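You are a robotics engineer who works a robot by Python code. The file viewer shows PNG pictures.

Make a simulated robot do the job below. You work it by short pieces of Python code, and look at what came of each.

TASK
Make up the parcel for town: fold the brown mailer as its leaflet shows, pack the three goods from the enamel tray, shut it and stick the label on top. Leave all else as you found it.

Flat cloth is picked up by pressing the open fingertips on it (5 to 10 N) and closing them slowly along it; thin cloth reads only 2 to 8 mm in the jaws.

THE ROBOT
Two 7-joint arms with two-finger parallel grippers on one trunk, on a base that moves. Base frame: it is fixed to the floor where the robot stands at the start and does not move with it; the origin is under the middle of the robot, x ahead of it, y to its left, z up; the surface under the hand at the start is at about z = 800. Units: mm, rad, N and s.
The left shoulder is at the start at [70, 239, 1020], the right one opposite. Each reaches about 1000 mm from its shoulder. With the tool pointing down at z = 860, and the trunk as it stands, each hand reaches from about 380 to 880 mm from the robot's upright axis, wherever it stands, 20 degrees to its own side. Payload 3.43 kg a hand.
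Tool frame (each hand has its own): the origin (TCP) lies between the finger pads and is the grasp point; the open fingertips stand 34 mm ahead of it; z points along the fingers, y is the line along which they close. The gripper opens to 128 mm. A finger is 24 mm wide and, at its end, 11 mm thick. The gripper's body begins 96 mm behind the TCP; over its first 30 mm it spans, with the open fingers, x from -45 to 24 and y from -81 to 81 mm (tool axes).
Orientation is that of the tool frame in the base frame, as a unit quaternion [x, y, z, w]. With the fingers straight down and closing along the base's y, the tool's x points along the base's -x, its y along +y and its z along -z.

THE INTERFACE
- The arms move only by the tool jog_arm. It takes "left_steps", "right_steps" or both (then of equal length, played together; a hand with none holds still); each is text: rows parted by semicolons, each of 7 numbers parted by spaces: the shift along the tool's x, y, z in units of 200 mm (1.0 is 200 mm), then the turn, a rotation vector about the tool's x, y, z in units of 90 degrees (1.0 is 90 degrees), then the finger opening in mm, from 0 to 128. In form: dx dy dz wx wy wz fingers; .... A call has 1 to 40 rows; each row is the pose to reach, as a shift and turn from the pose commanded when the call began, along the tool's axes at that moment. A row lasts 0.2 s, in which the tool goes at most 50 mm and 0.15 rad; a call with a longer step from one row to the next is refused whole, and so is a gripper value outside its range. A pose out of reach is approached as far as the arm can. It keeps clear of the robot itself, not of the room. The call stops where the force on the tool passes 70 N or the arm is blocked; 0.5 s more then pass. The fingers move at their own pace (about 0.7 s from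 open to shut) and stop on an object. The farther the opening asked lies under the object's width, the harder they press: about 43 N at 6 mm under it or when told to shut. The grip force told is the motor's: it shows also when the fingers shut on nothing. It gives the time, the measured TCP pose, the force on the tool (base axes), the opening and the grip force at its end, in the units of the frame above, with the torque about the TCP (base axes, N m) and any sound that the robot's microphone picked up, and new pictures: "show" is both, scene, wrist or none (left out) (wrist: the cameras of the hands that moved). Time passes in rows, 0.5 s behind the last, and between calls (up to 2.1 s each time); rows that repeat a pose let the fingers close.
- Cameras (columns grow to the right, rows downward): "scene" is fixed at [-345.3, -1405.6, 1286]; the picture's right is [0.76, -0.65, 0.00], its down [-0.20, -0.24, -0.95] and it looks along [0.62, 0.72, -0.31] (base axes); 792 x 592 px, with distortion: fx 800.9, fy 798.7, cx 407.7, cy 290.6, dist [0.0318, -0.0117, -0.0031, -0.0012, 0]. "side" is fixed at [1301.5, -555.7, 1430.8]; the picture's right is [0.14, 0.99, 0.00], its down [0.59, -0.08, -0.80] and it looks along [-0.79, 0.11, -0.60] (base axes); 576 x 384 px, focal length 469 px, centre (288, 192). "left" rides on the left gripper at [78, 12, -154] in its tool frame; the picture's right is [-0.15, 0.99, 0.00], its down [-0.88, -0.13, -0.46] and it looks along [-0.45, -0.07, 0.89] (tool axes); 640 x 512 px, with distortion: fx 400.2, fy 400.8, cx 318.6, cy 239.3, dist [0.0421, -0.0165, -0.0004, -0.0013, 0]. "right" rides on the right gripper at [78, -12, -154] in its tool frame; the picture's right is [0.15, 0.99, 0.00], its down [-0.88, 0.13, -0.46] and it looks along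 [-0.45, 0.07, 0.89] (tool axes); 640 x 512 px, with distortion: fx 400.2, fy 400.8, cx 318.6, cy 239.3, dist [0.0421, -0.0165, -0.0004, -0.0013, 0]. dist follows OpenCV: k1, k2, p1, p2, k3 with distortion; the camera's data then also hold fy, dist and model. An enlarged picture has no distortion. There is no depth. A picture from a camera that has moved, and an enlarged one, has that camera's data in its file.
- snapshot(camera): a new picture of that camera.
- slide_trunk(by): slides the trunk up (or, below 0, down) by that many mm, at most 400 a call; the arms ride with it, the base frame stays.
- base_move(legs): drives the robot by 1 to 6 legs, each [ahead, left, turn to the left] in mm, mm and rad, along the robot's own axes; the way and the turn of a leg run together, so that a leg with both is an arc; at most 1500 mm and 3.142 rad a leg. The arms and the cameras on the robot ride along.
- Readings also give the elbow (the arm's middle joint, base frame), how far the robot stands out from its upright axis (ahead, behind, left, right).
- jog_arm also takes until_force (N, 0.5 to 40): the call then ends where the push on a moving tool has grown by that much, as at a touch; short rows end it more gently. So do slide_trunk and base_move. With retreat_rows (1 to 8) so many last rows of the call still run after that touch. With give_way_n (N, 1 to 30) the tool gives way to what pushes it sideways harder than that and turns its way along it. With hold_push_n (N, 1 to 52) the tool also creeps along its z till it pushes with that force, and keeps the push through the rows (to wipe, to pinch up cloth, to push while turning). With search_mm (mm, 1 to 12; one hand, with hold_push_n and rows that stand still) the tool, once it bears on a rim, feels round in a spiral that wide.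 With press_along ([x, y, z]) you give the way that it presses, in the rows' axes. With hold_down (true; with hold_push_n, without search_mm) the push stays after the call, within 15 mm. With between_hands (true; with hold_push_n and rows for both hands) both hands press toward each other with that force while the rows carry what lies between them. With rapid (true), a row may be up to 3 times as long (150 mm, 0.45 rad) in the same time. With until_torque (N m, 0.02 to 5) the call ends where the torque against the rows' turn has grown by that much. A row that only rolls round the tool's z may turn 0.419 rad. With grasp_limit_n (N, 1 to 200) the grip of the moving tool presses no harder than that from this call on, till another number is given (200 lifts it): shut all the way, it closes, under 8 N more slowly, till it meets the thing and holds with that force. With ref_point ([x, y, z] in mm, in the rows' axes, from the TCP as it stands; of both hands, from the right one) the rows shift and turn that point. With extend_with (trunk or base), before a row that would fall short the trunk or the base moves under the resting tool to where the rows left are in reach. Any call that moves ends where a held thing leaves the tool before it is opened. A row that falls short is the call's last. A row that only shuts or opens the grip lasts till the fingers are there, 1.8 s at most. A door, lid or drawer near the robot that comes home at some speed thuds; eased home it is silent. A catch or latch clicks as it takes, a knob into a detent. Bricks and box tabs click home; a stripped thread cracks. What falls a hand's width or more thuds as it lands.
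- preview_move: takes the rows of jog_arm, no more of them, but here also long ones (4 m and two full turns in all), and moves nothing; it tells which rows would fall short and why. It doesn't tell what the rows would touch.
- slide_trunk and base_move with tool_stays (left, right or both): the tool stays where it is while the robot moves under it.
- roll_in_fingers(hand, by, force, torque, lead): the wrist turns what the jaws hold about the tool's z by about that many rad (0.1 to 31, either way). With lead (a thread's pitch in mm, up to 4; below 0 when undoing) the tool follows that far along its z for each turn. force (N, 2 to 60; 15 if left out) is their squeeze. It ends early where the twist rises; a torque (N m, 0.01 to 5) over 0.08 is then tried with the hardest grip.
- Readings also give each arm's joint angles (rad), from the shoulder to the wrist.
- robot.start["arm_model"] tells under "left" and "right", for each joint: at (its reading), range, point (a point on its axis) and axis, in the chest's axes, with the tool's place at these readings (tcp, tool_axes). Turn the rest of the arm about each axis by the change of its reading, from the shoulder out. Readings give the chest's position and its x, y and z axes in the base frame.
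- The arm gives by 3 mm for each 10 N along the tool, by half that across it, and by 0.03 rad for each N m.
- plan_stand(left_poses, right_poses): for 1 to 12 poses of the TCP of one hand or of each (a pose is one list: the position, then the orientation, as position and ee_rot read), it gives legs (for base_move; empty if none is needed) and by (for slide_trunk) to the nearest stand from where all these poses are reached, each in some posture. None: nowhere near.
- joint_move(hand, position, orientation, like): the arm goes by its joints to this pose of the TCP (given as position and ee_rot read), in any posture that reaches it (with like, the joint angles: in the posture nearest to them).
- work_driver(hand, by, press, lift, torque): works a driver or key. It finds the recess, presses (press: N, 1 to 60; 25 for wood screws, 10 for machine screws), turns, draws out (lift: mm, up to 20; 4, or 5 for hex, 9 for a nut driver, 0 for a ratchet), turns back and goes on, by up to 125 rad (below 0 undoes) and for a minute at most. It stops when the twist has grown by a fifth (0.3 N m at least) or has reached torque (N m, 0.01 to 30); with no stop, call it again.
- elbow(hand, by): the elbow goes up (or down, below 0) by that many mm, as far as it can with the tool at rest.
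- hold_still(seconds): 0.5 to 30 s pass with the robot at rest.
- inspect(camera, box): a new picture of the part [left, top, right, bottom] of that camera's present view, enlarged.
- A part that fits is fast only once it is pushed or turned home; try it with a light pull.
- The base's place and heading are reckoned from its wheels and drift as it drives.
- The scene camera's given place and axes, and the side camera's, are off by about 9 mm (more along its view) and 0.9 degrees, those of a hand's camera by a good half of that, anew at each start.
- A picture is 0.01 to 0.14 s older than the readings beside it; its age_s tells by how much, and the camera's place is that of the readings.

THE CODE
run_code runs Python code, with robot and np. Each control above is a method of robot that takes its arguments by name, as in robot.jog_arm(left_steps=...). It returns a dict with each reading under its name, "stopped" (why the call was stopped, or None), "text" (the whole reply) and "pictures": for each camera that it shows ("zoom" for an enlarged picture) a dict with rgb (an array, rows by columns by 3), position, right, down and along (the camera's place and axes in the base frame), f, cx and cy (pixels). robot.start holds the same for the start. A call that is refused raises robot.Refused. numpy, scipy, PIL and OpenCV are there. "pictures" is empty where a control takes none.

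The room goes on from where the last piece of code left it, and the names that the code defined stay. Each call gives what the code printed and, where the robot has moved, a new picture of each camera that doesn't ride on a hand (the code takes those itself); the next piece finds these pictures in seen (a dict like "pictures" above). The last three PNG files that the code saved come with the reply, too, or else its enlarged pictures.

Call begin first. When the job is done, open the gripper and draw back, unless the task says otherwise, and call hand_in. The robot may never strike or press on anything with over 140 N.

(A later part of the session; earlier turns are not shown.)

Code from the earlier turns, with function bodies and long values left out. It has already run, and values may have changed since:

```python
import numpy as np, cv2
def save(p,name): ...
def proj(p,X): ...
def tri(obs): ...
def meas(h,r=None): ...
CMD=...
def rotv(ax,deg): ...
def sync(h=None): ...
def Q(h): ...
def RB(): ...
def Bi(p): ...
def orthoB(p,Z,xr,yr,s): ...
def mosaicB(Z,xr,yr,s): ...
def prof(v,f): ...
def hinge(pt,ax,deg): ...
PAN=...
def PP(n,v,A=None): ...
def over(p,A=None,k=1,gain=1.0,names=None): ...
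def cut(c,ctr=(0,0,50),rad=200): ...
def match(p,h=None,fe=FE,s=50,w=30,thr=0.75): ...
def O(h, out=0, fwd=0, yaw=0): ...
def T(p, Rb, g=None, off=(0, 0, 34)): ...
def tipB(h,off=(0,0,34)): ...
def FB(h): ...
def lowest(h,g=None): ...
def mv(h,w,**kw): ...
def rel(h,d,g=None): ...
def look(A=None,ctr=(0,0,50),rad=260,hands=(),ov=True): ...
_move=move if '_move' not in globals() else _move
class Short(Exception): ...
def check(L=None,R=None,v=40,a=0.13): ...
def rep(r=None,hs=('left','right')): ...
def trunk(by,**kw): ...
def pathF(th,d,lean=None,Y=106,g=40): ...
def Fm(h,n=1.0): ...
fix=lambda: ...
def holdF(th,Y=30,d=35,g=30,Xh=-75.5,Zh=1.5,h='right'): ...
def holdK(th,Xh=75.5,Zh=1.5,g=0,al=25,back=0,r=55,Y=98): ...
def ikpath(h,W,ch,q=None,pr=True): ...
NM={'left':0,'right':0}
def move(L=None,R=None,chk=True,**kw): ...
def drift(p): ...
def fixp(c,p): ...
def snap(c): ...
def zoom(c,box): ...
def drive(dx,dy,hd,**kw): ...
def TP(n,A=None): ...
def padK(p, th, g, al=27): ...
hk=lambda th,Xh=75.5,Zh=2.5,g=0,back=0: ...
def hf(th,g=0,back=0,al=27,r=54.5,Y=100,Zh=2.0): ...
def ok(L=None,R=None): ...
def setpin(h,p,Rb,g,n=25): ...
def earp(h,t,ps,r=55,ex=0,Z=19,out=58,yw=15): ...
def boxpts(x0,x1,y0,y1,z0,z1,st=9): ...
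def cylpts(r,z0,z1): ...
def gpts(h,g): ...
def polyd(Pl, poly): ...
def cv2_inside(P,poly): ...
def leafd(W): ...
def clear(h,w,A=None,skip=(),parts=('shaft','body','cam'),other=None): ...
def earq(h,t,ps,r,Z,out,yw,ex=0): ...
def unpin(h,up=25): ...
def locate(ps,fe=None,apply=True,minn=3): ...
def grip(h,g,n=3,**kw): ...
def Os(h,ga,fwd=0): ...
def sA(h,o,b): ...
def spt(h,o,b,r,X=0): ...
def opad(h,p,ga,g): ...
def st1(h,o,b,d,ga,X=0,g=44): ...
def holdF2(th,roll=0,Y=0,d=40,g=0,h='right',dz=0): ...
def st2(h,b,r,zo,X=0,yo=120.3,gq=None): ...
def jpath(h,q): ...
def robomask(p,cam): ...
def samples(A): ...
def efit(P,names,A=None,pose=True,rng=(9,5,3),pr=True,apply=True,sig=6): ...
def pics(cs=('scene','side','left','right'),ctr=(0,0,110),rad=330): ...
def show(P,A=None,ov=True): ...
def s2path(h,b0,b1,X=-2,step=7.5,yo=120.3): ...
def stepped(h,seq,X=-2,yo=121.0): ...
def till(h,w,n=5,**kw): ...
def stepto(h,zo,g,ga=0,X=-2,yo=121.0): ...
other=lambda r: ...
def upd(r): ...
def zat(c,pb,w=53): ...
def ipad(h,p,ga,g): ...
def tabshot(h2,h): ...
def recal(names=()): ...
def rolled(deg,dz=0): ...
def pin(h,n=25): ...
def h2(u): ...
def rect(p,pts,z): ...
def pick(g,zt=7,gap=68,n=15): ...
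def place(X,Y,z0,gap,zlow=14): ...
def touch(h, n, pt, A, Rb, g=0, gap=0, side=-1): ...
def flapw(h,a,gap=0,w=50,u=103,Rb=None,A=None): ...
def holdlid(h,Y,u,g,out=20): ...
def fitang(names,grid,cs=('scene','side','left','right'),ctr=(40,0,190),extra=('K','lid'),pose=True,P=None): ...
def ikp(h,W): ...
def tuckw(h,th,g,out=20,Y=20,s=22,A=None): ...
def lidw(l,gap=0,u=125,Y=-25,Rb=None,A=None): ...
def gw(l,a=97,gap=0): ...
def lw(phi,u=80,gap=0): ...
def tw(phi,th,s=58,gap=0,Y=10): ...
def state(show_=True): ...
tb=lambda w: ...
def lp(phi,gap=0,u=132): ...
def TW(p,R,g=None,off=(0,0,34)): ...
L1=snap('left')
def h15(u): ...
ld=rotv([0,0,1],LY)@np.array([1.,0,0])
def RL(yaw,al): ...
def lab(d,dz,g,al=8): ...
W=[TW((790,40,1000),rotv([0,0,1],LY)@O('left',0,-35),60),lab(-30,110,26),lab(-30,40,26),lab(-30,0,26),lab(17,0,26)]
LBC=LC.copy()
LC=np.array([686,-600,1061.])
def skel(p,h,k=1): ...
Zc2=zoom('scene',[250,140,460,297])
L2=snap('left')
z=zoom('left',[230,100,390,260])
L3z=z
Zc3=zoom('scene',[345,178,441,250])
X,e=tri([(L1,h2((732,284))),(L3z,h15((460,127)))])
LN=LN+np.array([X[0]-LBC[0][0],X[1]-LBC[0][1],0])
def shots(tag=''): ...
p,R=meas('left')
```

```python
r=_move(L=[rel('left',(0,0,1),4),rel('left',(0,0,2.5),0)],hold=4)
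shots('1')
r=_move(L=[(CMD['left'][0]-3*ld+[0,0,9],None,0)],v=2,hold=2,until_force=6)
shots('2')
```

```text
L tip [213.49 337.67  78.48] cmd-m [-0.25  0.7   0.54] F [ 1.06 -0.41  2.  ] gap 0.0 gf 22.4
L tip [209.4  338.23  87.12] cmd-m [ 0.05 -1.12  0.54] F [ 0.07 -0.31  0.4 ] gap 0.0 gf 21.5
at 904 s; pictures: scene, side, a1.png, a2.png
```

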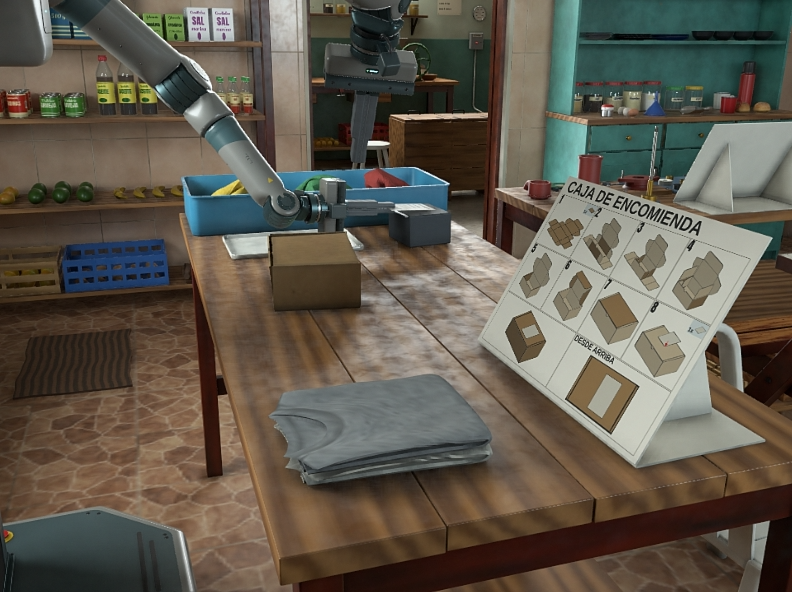

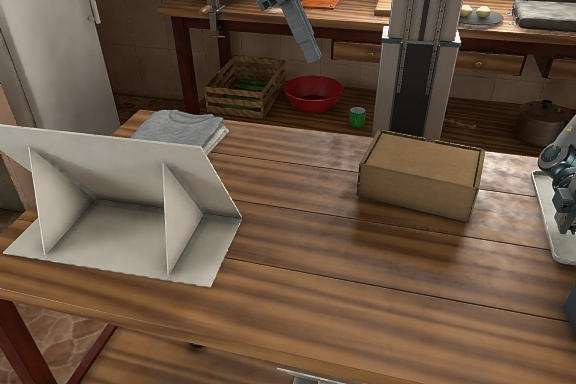

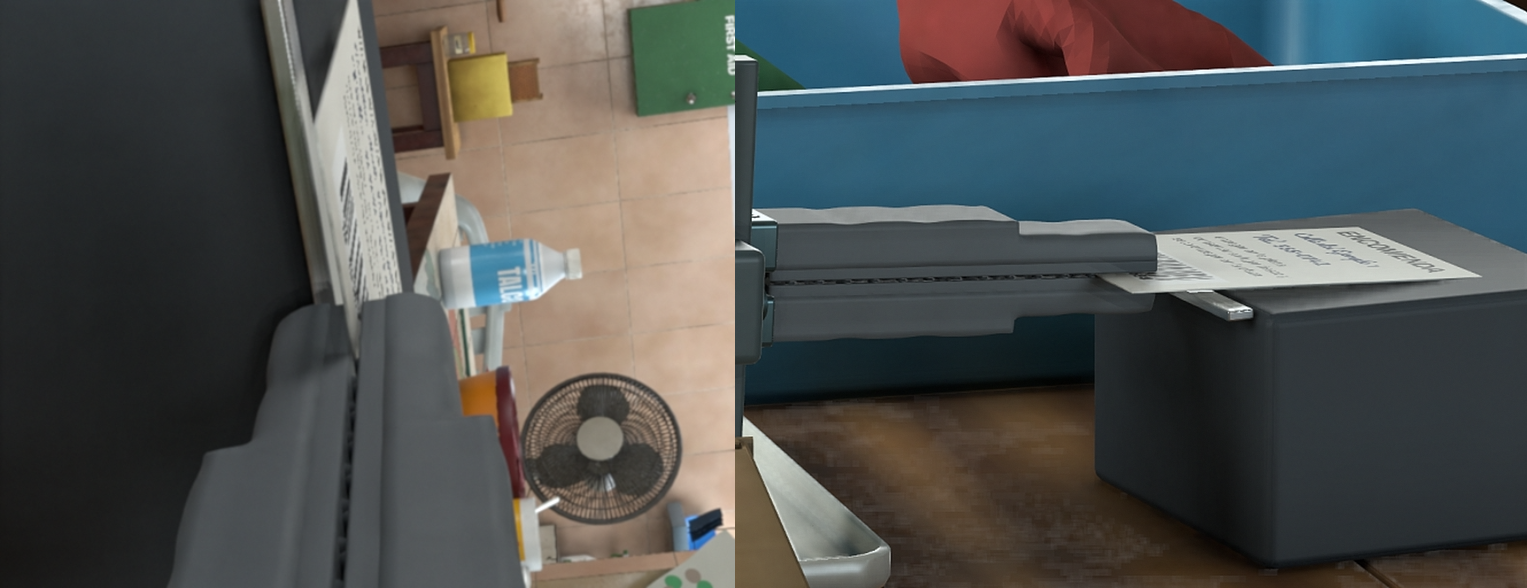

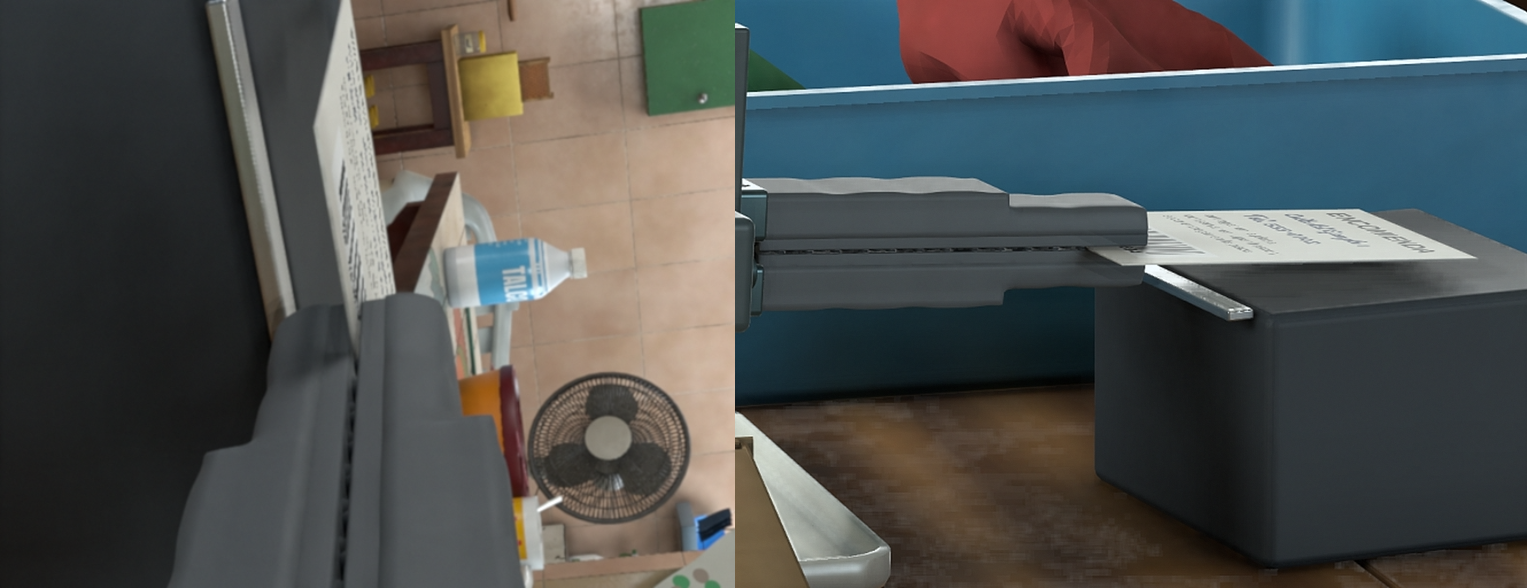

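```python
AL=11
def lbl(X,Y,Z,g=0,al=AL,yaw=0): return T((X,Y,Z),rotv([0,0,1],yaw)@O('left',0,-(90-al)),g)
W=[lab(0,45,0,6),lab(-60,90,0,8),lbl(20,150,170),lbl(-36,-20,150)]
Wr=[T((-20,-200,280),Os('right',10),60),T((-30,-40,260),Os('right',0,0),100)]
print(ok(L=W+[lbl(-36,-20,105),lbl(-80,-20,105)]),ok(R=Wr+[T((-68,-20,92),Os('right',0),42)]))
for w in W+[lbl(-36,-20,105)]: print(clear('left',w,parts=('tip','shaft','body','cam'),other=Wr[-1]))
print(clear('right',T((-68,-20,92),Os('right',0),42),skip=list(PAN),parts=('tip','shaft','body','cam'),other=lbl(-36,-20,105)))
mv('left',W,v=20,a=0.07,hold=2)
mv('right',Wr,hold=3);print(Q('left'),Q('right'))
P=pics(ctr=(0,0,100),rad=200);efit(P,['F'],rng=(4,3),apply=False);show(P,ov=False)
```

```text
ok ok
tip-disp 52, body-tray 53, body-table 67
body-tray 104, body-table 117, body-oL 118
body-F 59, body-oL 60, body-eFL 61
shaft-F 53, tip-lid 55, shaft-tuck 56
shaft-F 8, tip-lid 10, shaft-tuck 12
tip-otherhand 9, shaft-otherhand 9, body-otherhand 64
L tip [-35.26 -20.59 148.58] cmd-m [-0.28  0.95  1.49] F [-1.3   0.04 -0.8 ] gap 0.0 gf 21.7
R tip [-31.65 -41.27 258.9 ] cmd-m [2.05 0.18 1.1 ] F [ 0.62  0.72 -0.2 ] gap 99.9 gf 0.1
[ 0.71  0.34 -1.99  1.93 -0.83 -1.66  0.23] [ 1.48  0.37 -1.72  1.96  1.42 -1.44  1.81]
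efit {'scene': 268, 'side': 256, 'left': 54, 'right': 243} pose [ 0.14 -0.14 -0.05] {'F': np.float64(87.2)} res 0.94
at 914 s; pictures: scene, side, a.png, b.png
```

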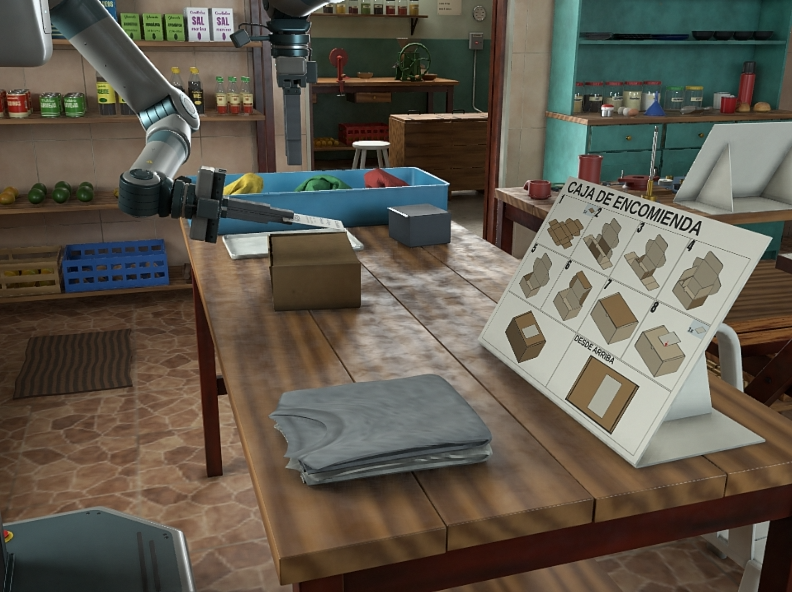

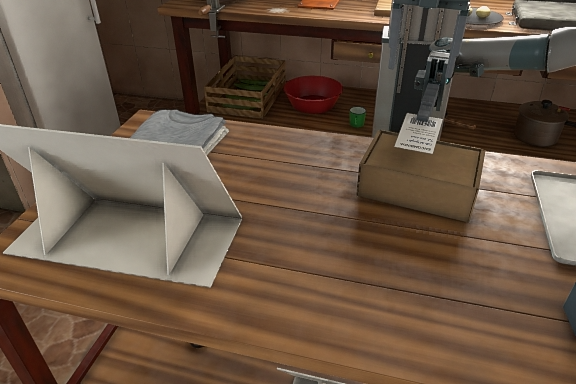

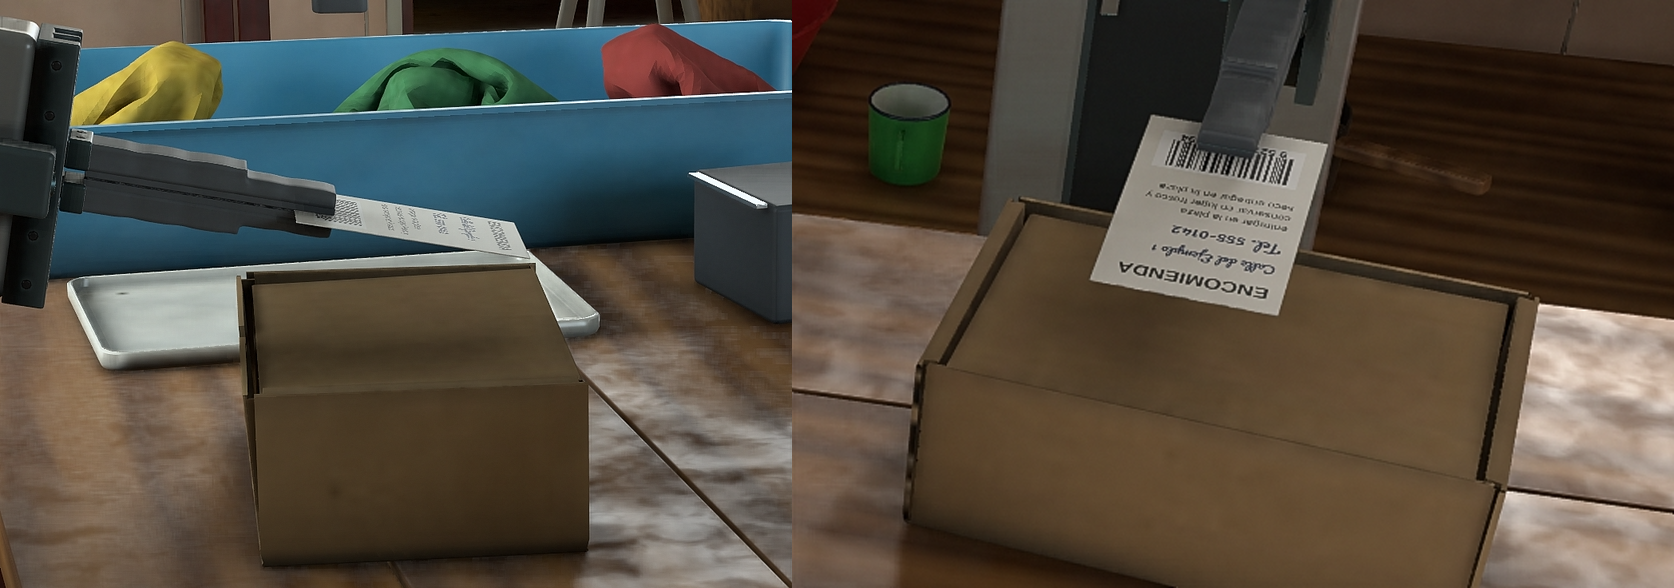

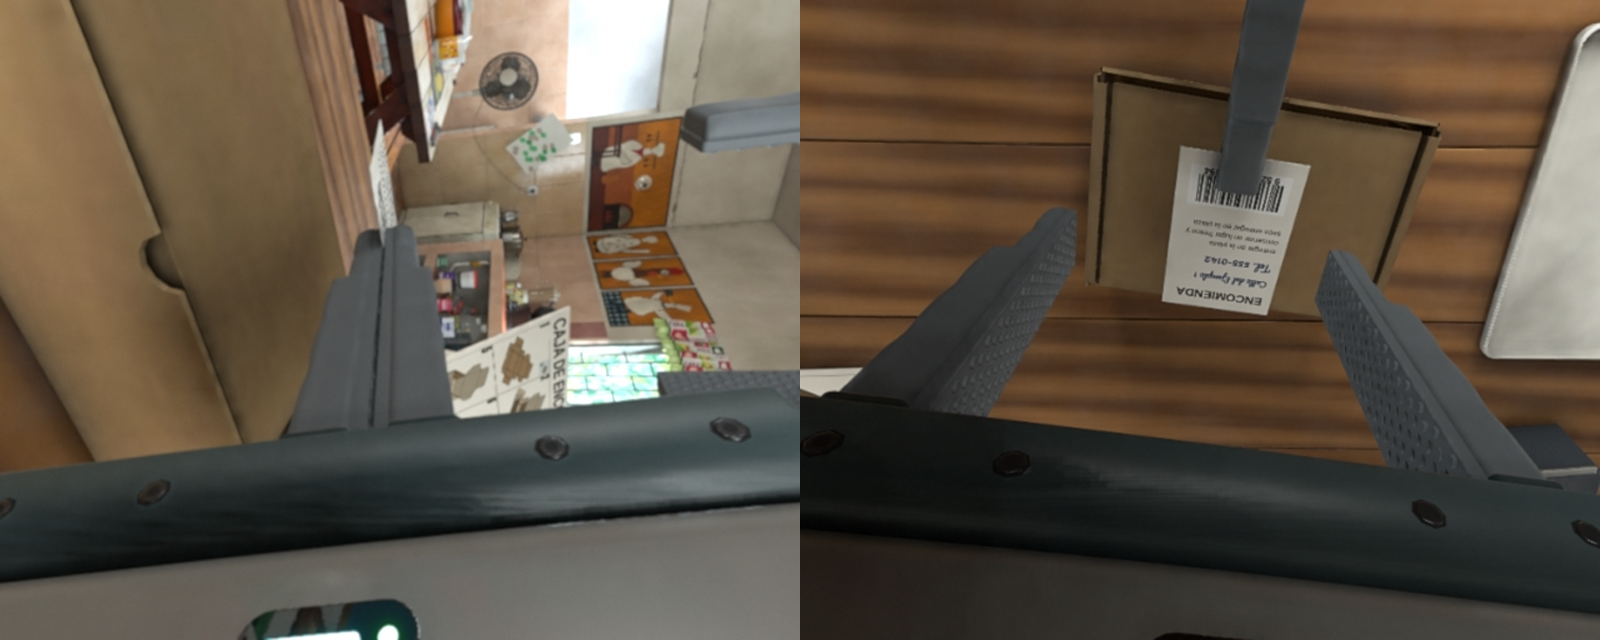

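```python
sd=lambda u:(np.array([u[0]-792,u[1]])+.5)/(588/384)-.5
rt=lambda u:(np.array([u[0]-800,u[1]])+.5)/1.25-.5
LB=[]
for a,b,c in [((1151,115),(1181,146),(297,222)),((1328,143),(1311,165),None),((1279,316),(1267,315),(514,222)),((1090,279),(1162,301),(528,258))]:
    X,e=tri([(P['side'],sd(a)),(P['right'],rt(b))]+([(P['scene'],c)] if c else []));LB.append(Bi(X));print(Bi(X),np.round(e,1))
LB=np.array(LB);d=LB[2]+LB[3]-LB[0]-LB[1];print('ctr',LB.mean(0),'yaw',np.degrees(np.arctan2(d[1],d[0])),'pitch',np.degrees(np.arctan2(d[2],d[0])),'tip',tipB('left'))
for nm,a,b in [('lid nearR',(1031,215),(1113,82)),('lid nearL',(1504,303),(1424,131)),('lid farR',(944,366),(1098,285))]:
    X,e=tri([(P['side'],sd(a)),(P['right'],rt(b))]);print(nm,Bi(X),np.round(e,1))
im=orthoB(P['right'],85,(-100,100),(-140,140),4);save(im,'a.png')
```

```text
[-53.65 -55.83 151.78] [0.4 0.4 0.5]
[-54.7   20.08 152.81] [0.1 0.1]
[ 57.84  21.1  130.39] [0.3 0.  0.3]
[ 57.47 -55.26 130.33] [0.1 0.6 0.6]
ctr [  1.74 -17.48 141.33] yaw 0.4086869115655166 pitch -11.099622980346728 tip [-35.58 -20.62 148.36]
lid nearR [ -74.53 -107.03   79.87] [0. 0.]
lid nearL [-75.04 107.61  80.83] [1.2 1.2]
lid farR [  75.3 -108.1   85.4] [0.1 0.1]
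at 914 s; pictures: a.png
```

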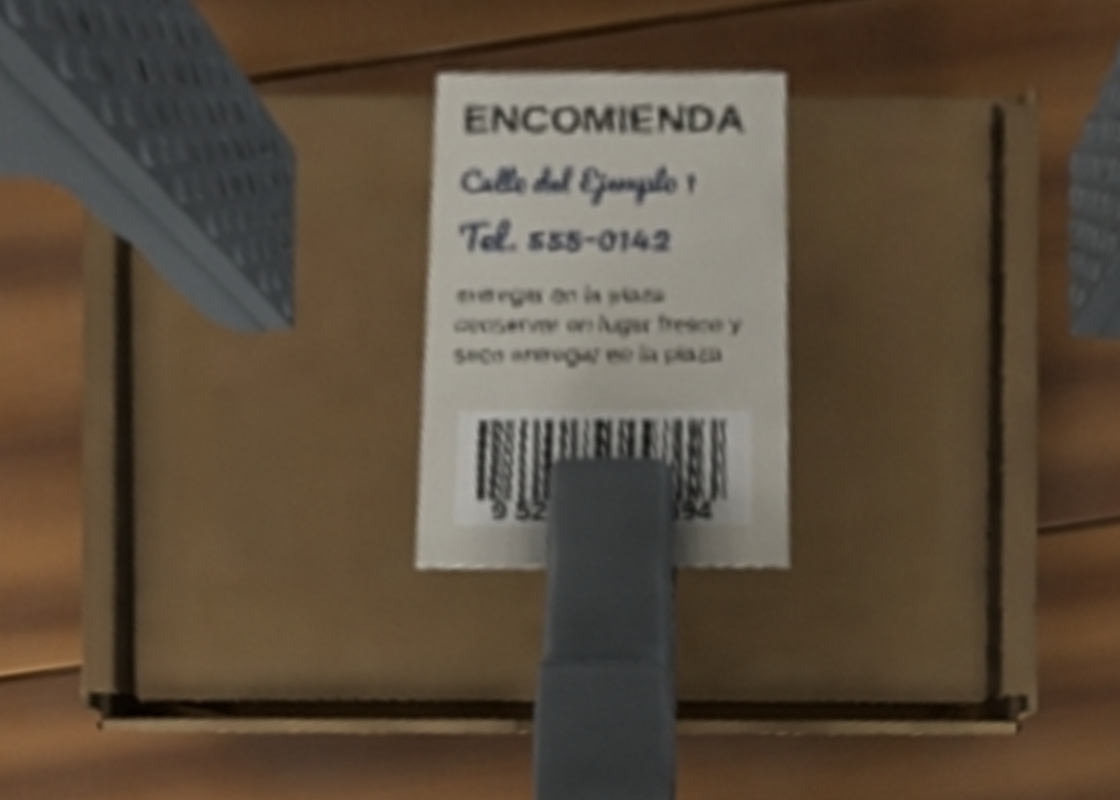

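```python
mv('left',[lbl(-35.8,-23,120,yaw=-0.3)],v=8,hold=2)
r=_move(L=[lbl(-35.8,-23,106,yaw=-0.3)],v=2,until_force=2)
Rv=Os('right',0)
mv('right',[T((-73,-23,170),Rv,46)],v=25,hold=2)
r=_move(R=[T((-73,-23,93),Rv,46)],v=5,until_force=2.5)
P=pics(ctr=(0,-20,100),rad=130);show(P,ov=False);print(tipB('left'),tipB('right'))
```

```text
L tip [-35.41 -21.78 120.39] cmd-m [-0.96 -0.88 -0.31] F [-0.79  0.34  0.2 ] gap 0.0 gf 21.9
L tip [-35.91 -24.1  107.12] cmd-m [ 0.64  0.82 -1.01] F [-0.26  1.01  0.7 ] gap 0.0 gf 21.7
R tip [-72.37 -22.93 170.4 ] cmd-m [-0.73  0.23 -0.4 ] F [ 0.12 -0.39 -0.2 ] gap 60.3 gf 0.1
R tip [-71.66 -23.07  91.7 ] cmd-m [-1.33  0.73  1.3 ] F [-0.12  0.98 -0.8 ] gap 45.7 gf 0.2
[-35.95 -23.61 107.09] [-71.66 -23.07  91.7 ]
at 924 s; pictures: scene, side, a.png, b.png
```

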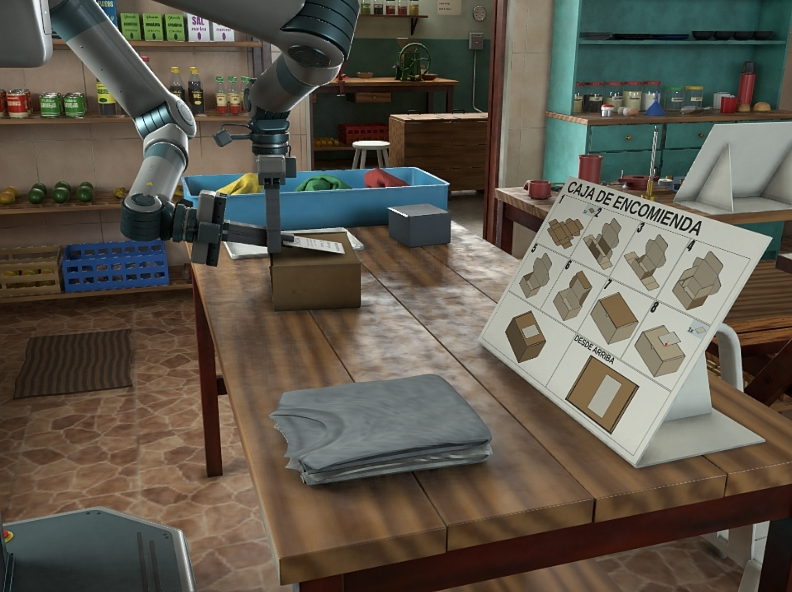

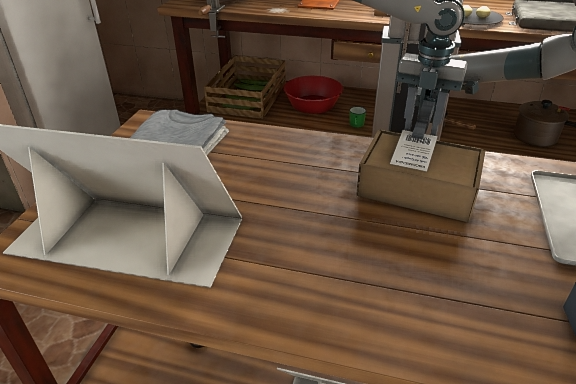

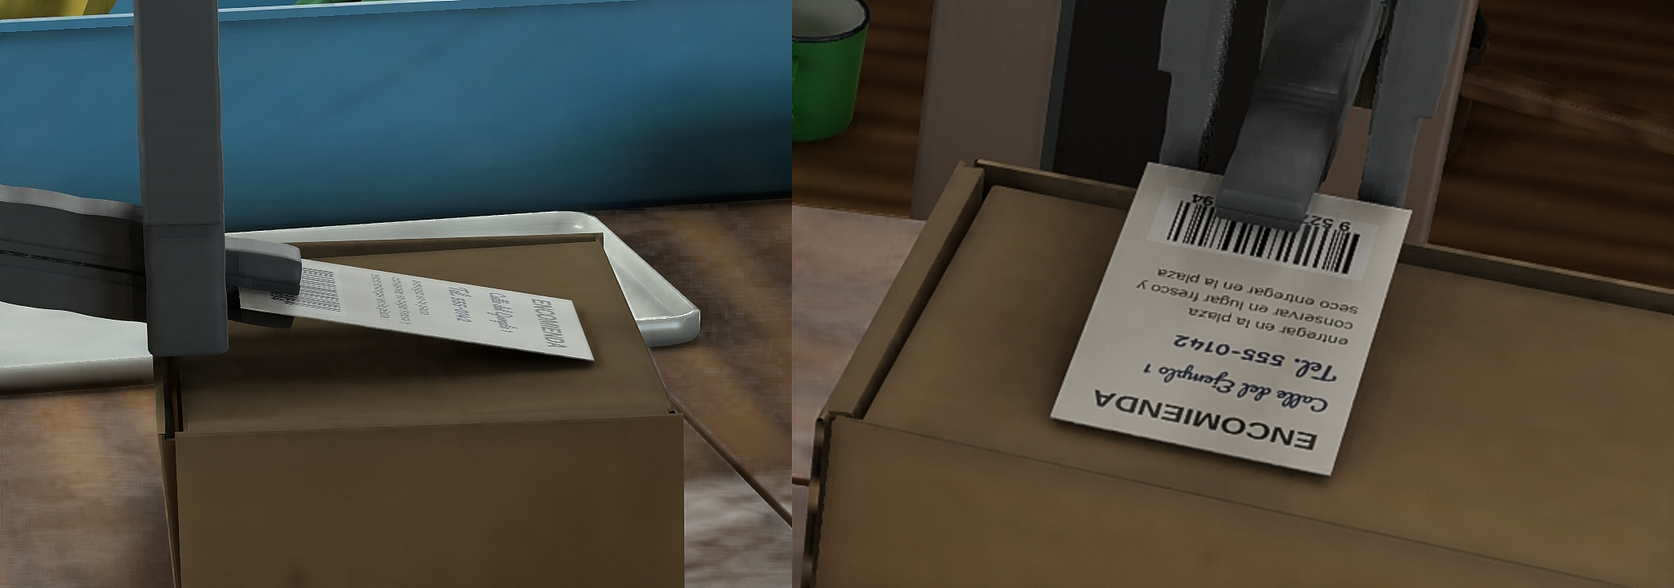

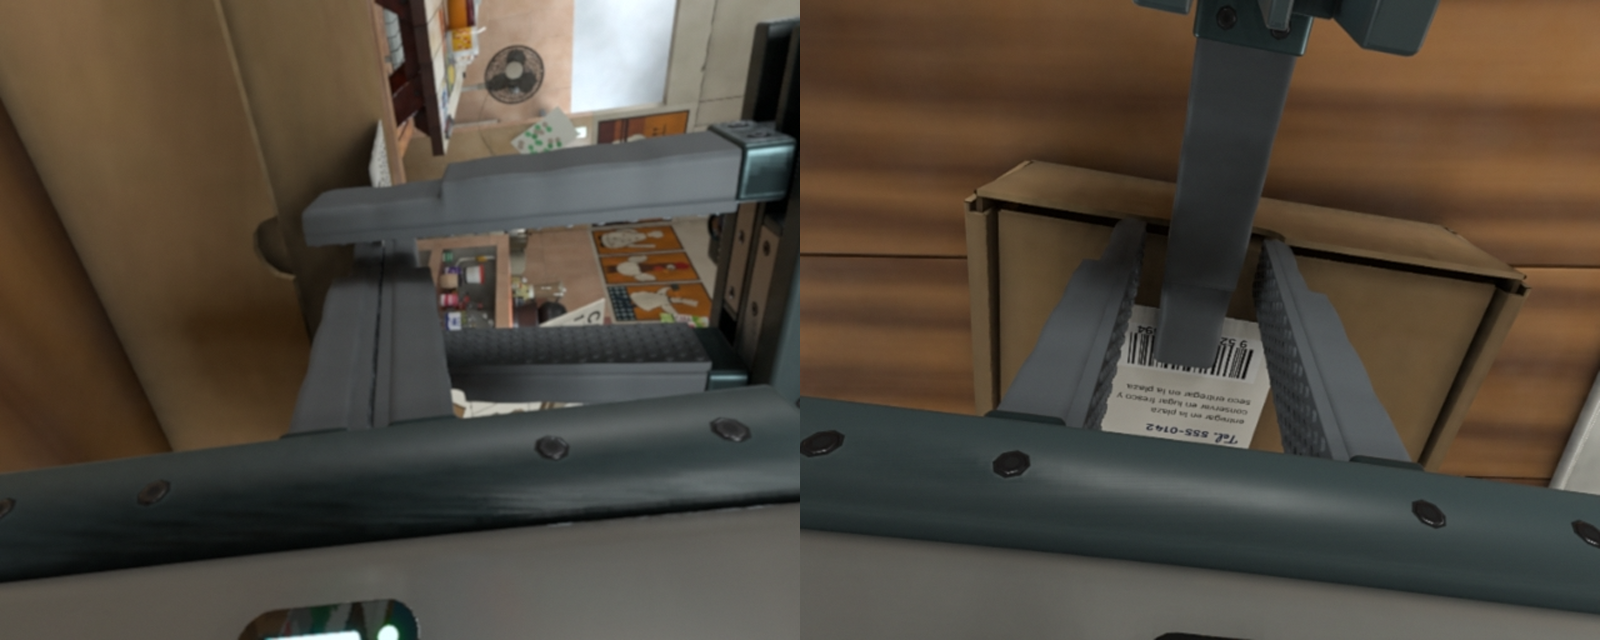

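```python
move(L=[rel('left',(0,0,-2))],R=[rel('right',(3,0,0))],v=1.5,hold=1)
r=_move(L=[(None,None,7)],hold=5)
if r['stopped']: r=_move(L=[(None,None,7)],hold=4)
im1=cut('scene',(0,-20,100),110)['rgb']
r=_move(L=[rel('left',(-26,0,0),7)],v=2.5,hold=2)
im2=cut('scene',(0,-20,100),110)['rgb']
save(np.hstack([im1,im2]),'a.png')
save(cv2.resize(cut('side',(0,-20,90),130)['rgb'],None,fx=1.7,fy=1.7,interpolation=cv2.INTER_CUBIC),'b.png')
```

```text
L tip [-36.72 -22.91 103.99] cmd-m [ 0.74 -0.58  0.09] F [-0.31  0.51  0.  ] gap 0.0 gf 21.2
R tip [-69.58 -21.47  91.9 ] cmd-m [-1.35 -1.11  1.1 ] F [ 0.36 -0.6   0.1 ] gap 45.7 gf 0.0
L tip [-36.75 -22.46 104.09] cmd-m [ 0.39 -0.86 -0.03] F [-0.43 -0.26 -0.8 ] gap 8.0 gf 0.1
L tip [-61.74 -22.37 104.59] cmd-m [-0.52 -0.42 -0.53] F [ 1.24  0.27 -0.2 ] gap 8.0 gf 0.1
at 929 s; pictures: scene, side, a.png, b.png
```

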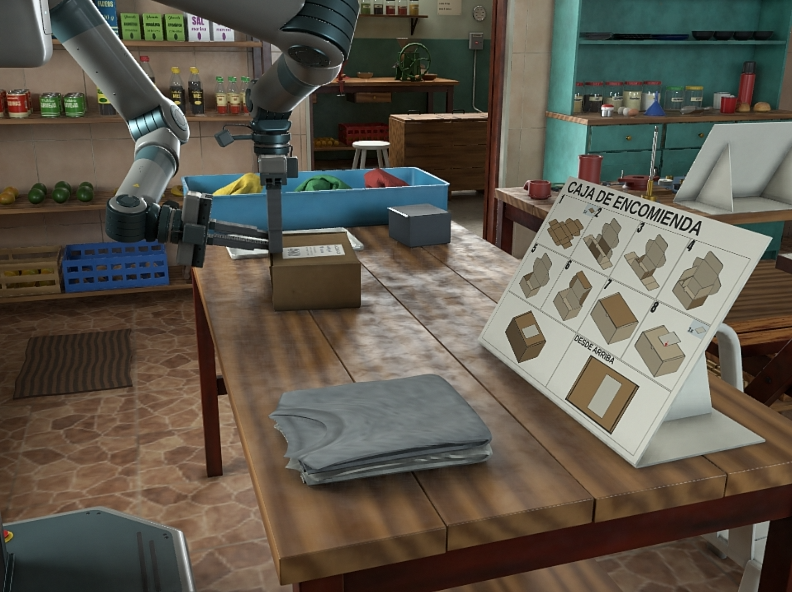

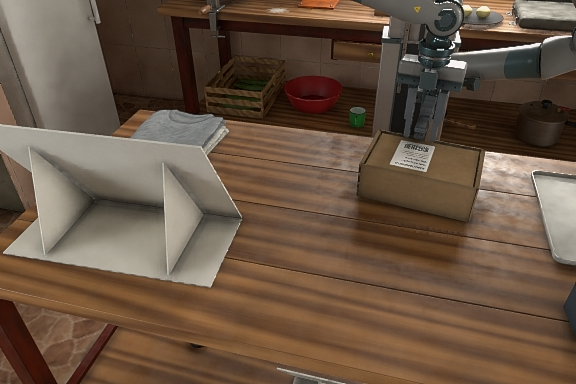

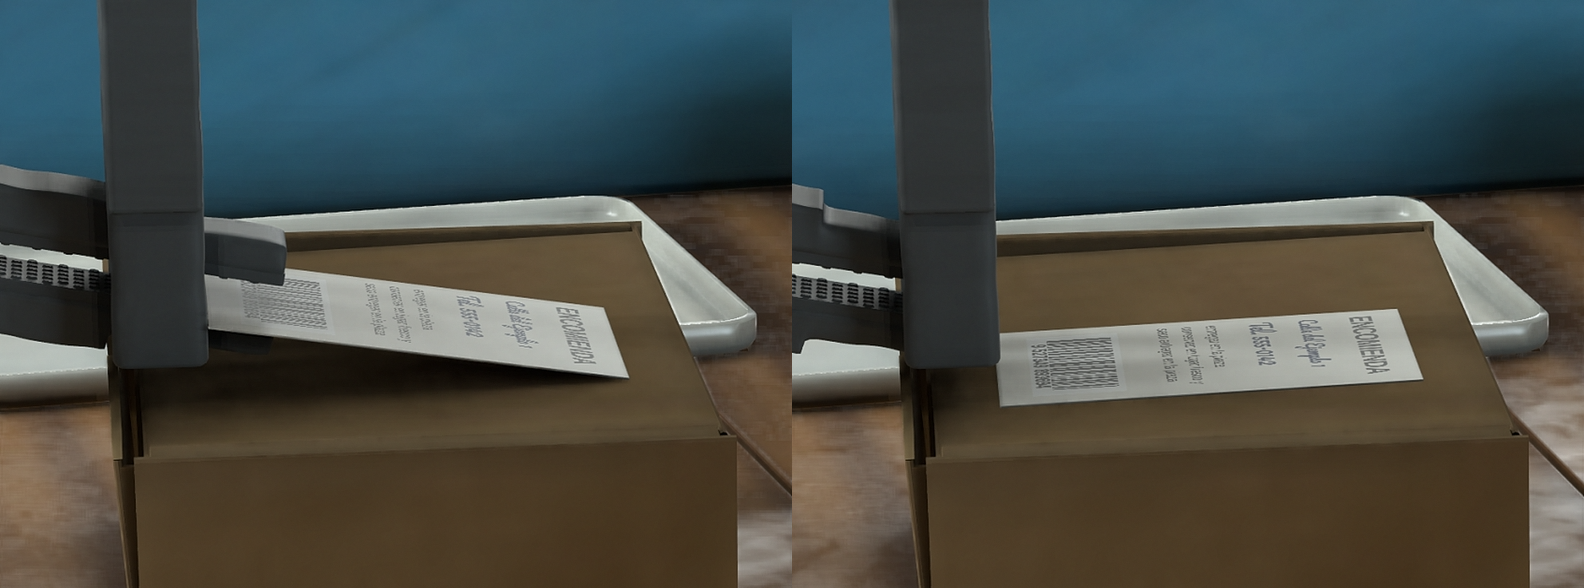

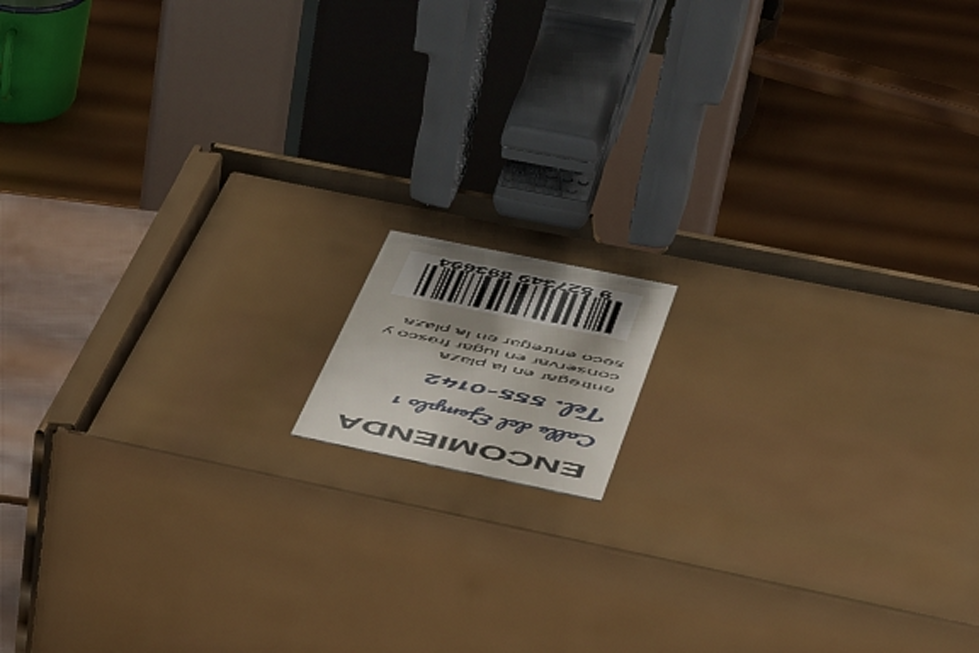

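```python
mv('right',[rel('right',(-3,0,0)),rel('right',(-3,0,60))],v=12,q=True)
mv('left',[rel('left',(-30,0,8)),lbl(-90,120,170,7,20),T((-70,260,230),O('left',10,-30),7)],v=25,q=True)
mv('right',[T((-30,-20,170),Rv,110)],hold=3)
pr=snap('right');im=orthoB(pr,83,(-100,100),(-140,140),4);save(im,'a.png')
def labelfit(pr):
    im=orthoB(pr,83,(-100,100),(-140,140),4).astype(int);m=((im[...,2]>0.8*im[...,0])&(im.sum(2)>260)).astype(np.uint8)
    m=cv2.morphologyEx(m,cv2.MORPH_CLOSE,np.ones((5,5)));cs,_=cv2.findContours(m,cv2.RETR_EXTERNAL,cv2.CHAIN_APPROX_NONE)
    c=max([c for c in cs if cv2.pointPolygonTest(c,(640,400),False)>0],key=cv2.contourArea);(u,v),(w,h_),a=cv2.minAreaRect(c);print('label X %.1f Y %.1f size %.1f %.1f ang %.2f'%(100-v/4,140-u/4,w/4,h_/4,a))
labelfit(pr);print(Q('left'))
```

```text
R tip [-29.26 -20.07 168.9 ] cmd-m [-0.48  0.34  1.1 ] F [ 0.57 -0.36  0.  ] gap 109.7 gf 0.0
label X 1.1 Y -22.3 size 76.8 115.9 ang 0.39
[ 1.54  1.17 -2.09  2.3   0.69 -0.8  -0.32]
at 936 s; pictures: scene, side, a.png
```

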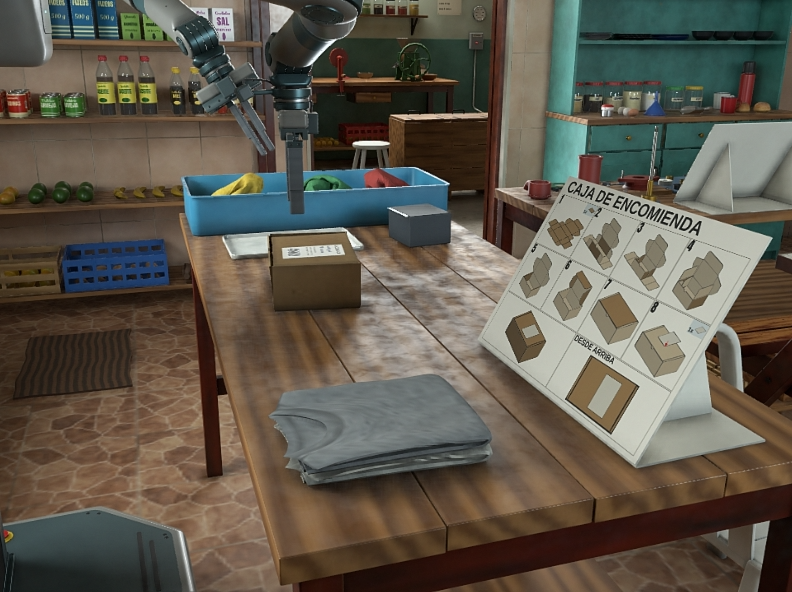

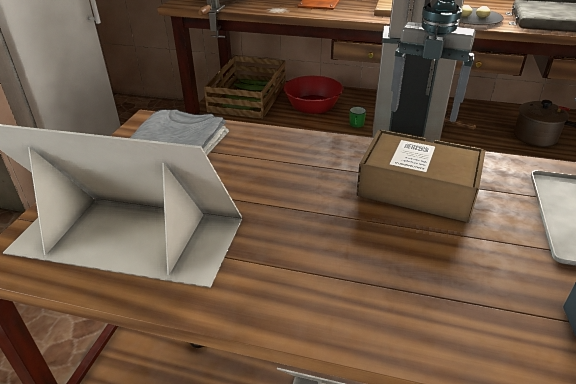

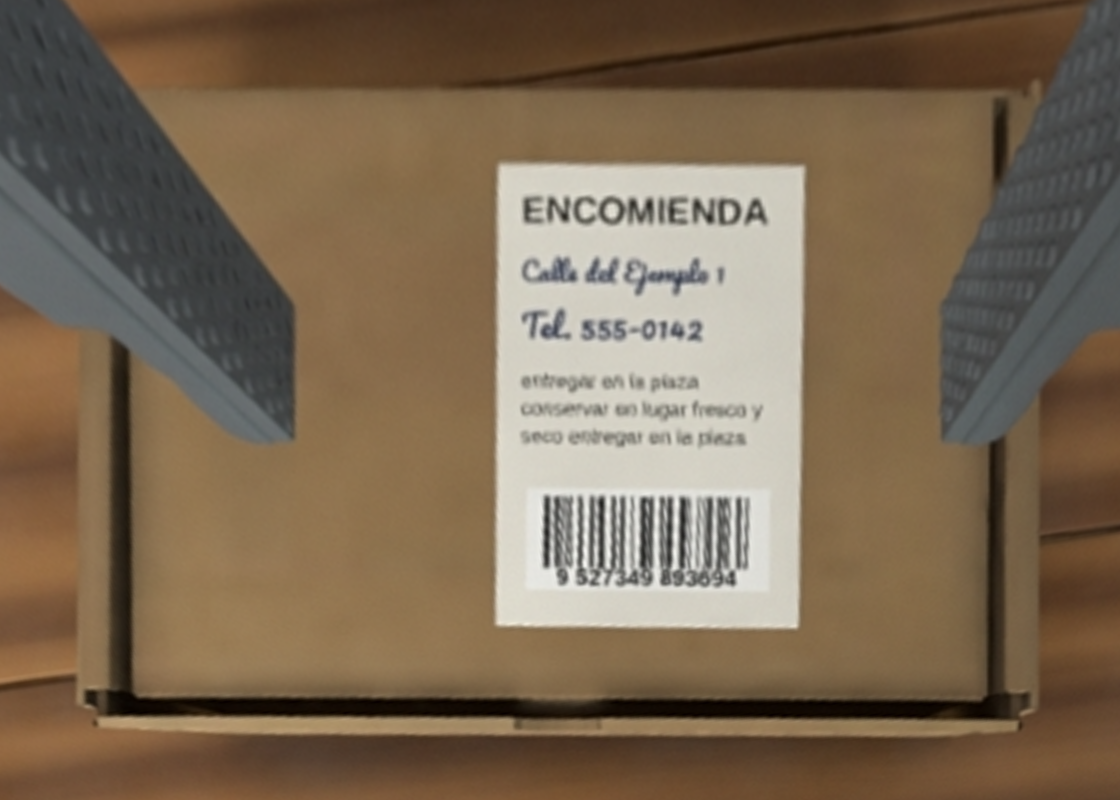

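```python
Rp=Os('right',0,-2)
def press(X,Y,g,n=10,t=8):
    z=83.5+0.034*X
    mv('right',[T((X,Y,z+9),Rp,g)],v=15,q=True,hold=3)
    r=_move(R=[rel('right',(0,0,-14))],v=2,until_force=3,q=True)
    r=_move(R=[(None,None)],hold=t,hold_push_n=n)
    _move(R=[rel('right',(0,0,12))],v=6,q=True);sync('right');NM['right']=1
mv('right',[T((0,-22,115),Rp,0)],q=True,hold=3)
press(1,-22,0)
press(40,-22,42);press(-38,-22,42)
mv('right',[T((-30,-20,170),Rv,110)],hold=3,q=True)
pr=snap('right');save(orthoB(pr,83,(-100,100),(-140,140),3),'a.png');labelfit(pr)
save(cut('scene',(0,-20,80),120)['rgb'],'b.png')
```

```text
R tip [  1.13 -21.57  84.42] cmd-m [ 0.24 -0.08 -0.4 ] F [-1.63 -0.39  1.3 ] gap 0.0 gf 30.6
    ['stopped in row 6 (right hand): the force on the tool changed by as much as was asked; the commanded pose now l']
R tip [  1.71 -21.67  84.12] cmd-m [ 0.19  0.29 -2.88] F [ 0.22 -2.32  9.6 ] gap 0.0 gf 31.1
R tip [ 40.22 -18.01  87.62] cmd-m [-0.13  0.09 -0.32] F [ 1.08 -0.05  1.1 ] gap 42.1 gf 0.9
    ['stopped in row 7 (right hand): the force on the tool changed by as much as was asked; the commanded pose now l']
R tip [ 39.81 -17.65  87.32] cmd-m [ 0.56  0.   -3.04] F [-2.82 -1.92 10.1 ] gap 42.1 gf 0.1
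R tip [-37.85 -24.29  82.92] cmd-m [-0.12  0.09 -0.2 ] F [ 0.99 -0.1   0.7 ] gap 41.9 gf 0.2
    ['stopped in row 5 (right hand): the force on the tool changed by as much as was asked; the commanded pose now l']
R tip [-38.04 -24.08  82.42] cmd-m [ 0.46  0.02 -2.83] F [-2.25 -1.69  9.4 ] gap 42.0 gf 0.3
label X -0.0 Y -22.5 size 76.5 115.4 ang 0.50
at 958 s; pictures: scene, side, a.png, b.png
```

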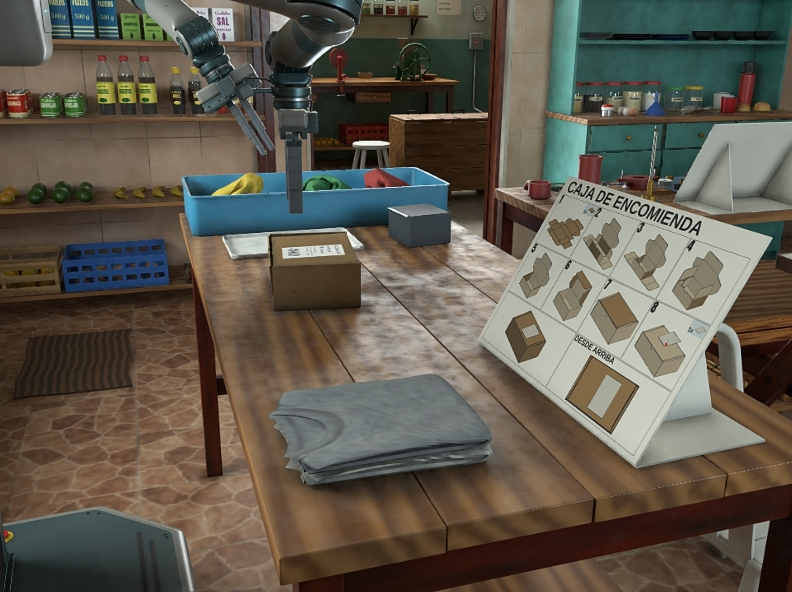

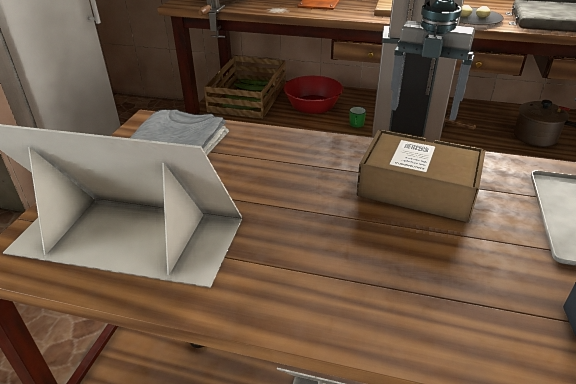

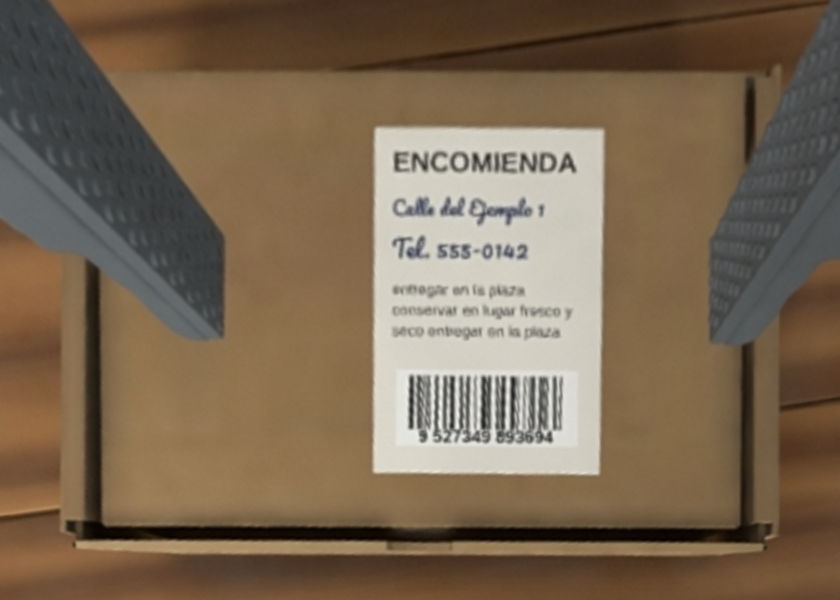

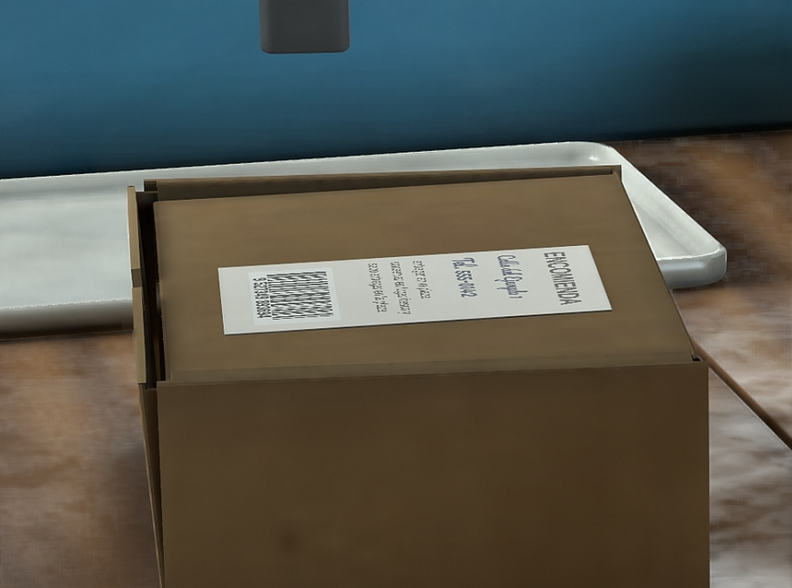

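```python
s0=cut('side',(0,-20,85),130)
def drag(X,Y,dy,n):
    z=83.5+0.034*X
    mv('right',[T((X,Y,z+25),Rp,0)],v=20,q=True,hold=3);mv('right',[T((X,Y,z+9),Rp,0)],v=15,q=True,hold=1)
    r=_move(R=[rel('right',(0,0,-14))],v=2,until_force=2,q=True)
    r=_move(R=[(None,None)],hold=3,hold_push_n=n,q=True)
    r=_move(R=[rel('right',(0,dy,0))],v=1,hold_push_n=n)
    _move(R=[rel('right',(0,0,12))],v=6,q=True);sync('right');NM['right']=1
drag(0,-22,5,3)
mv('right',[T((-30,-20,170),Rv,110)],hold=3,q=True)
s1=cut('side',(0,-20,85),130)
pr=snap('right');labelfit(pr)
a=s0['rgb'].astype(float);b=s1['rgb'].astype(float)
save(cv2.resize(np.hstack([s1['rgb'],np.clip(128+3*(b-a),0,255).astype(np.uint8)]),None,fx=1.4,fy=1.4,interpolation=cv2.INTER_CUBIC),'b.png')
save(orthoB(pr,83,(-100,100),(-140,140),4),'a.png')
```

```text
R tip [  1.71 -21.67  84.22] cmd-m [-0.04 -0.05 -0.21] F [0.1  0.41 0.7 ] gap 3.7 gf 0.4
    ['stopped in row 6 (right hand): the force on the tool changed by as much as was asked; the commanded pose now l']
R tip [  0.64 -18.46  84.12] cmd-m [ 0.28  0.27 -0.96] F [-0.57 -2.55  3.2 ] gap 0.0 gf 29.1
label X 0.6 Y -21.8 size 76.9 115.9 ang 0.35
at 968 s; pictures: scene, side, b.png, a.png
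```

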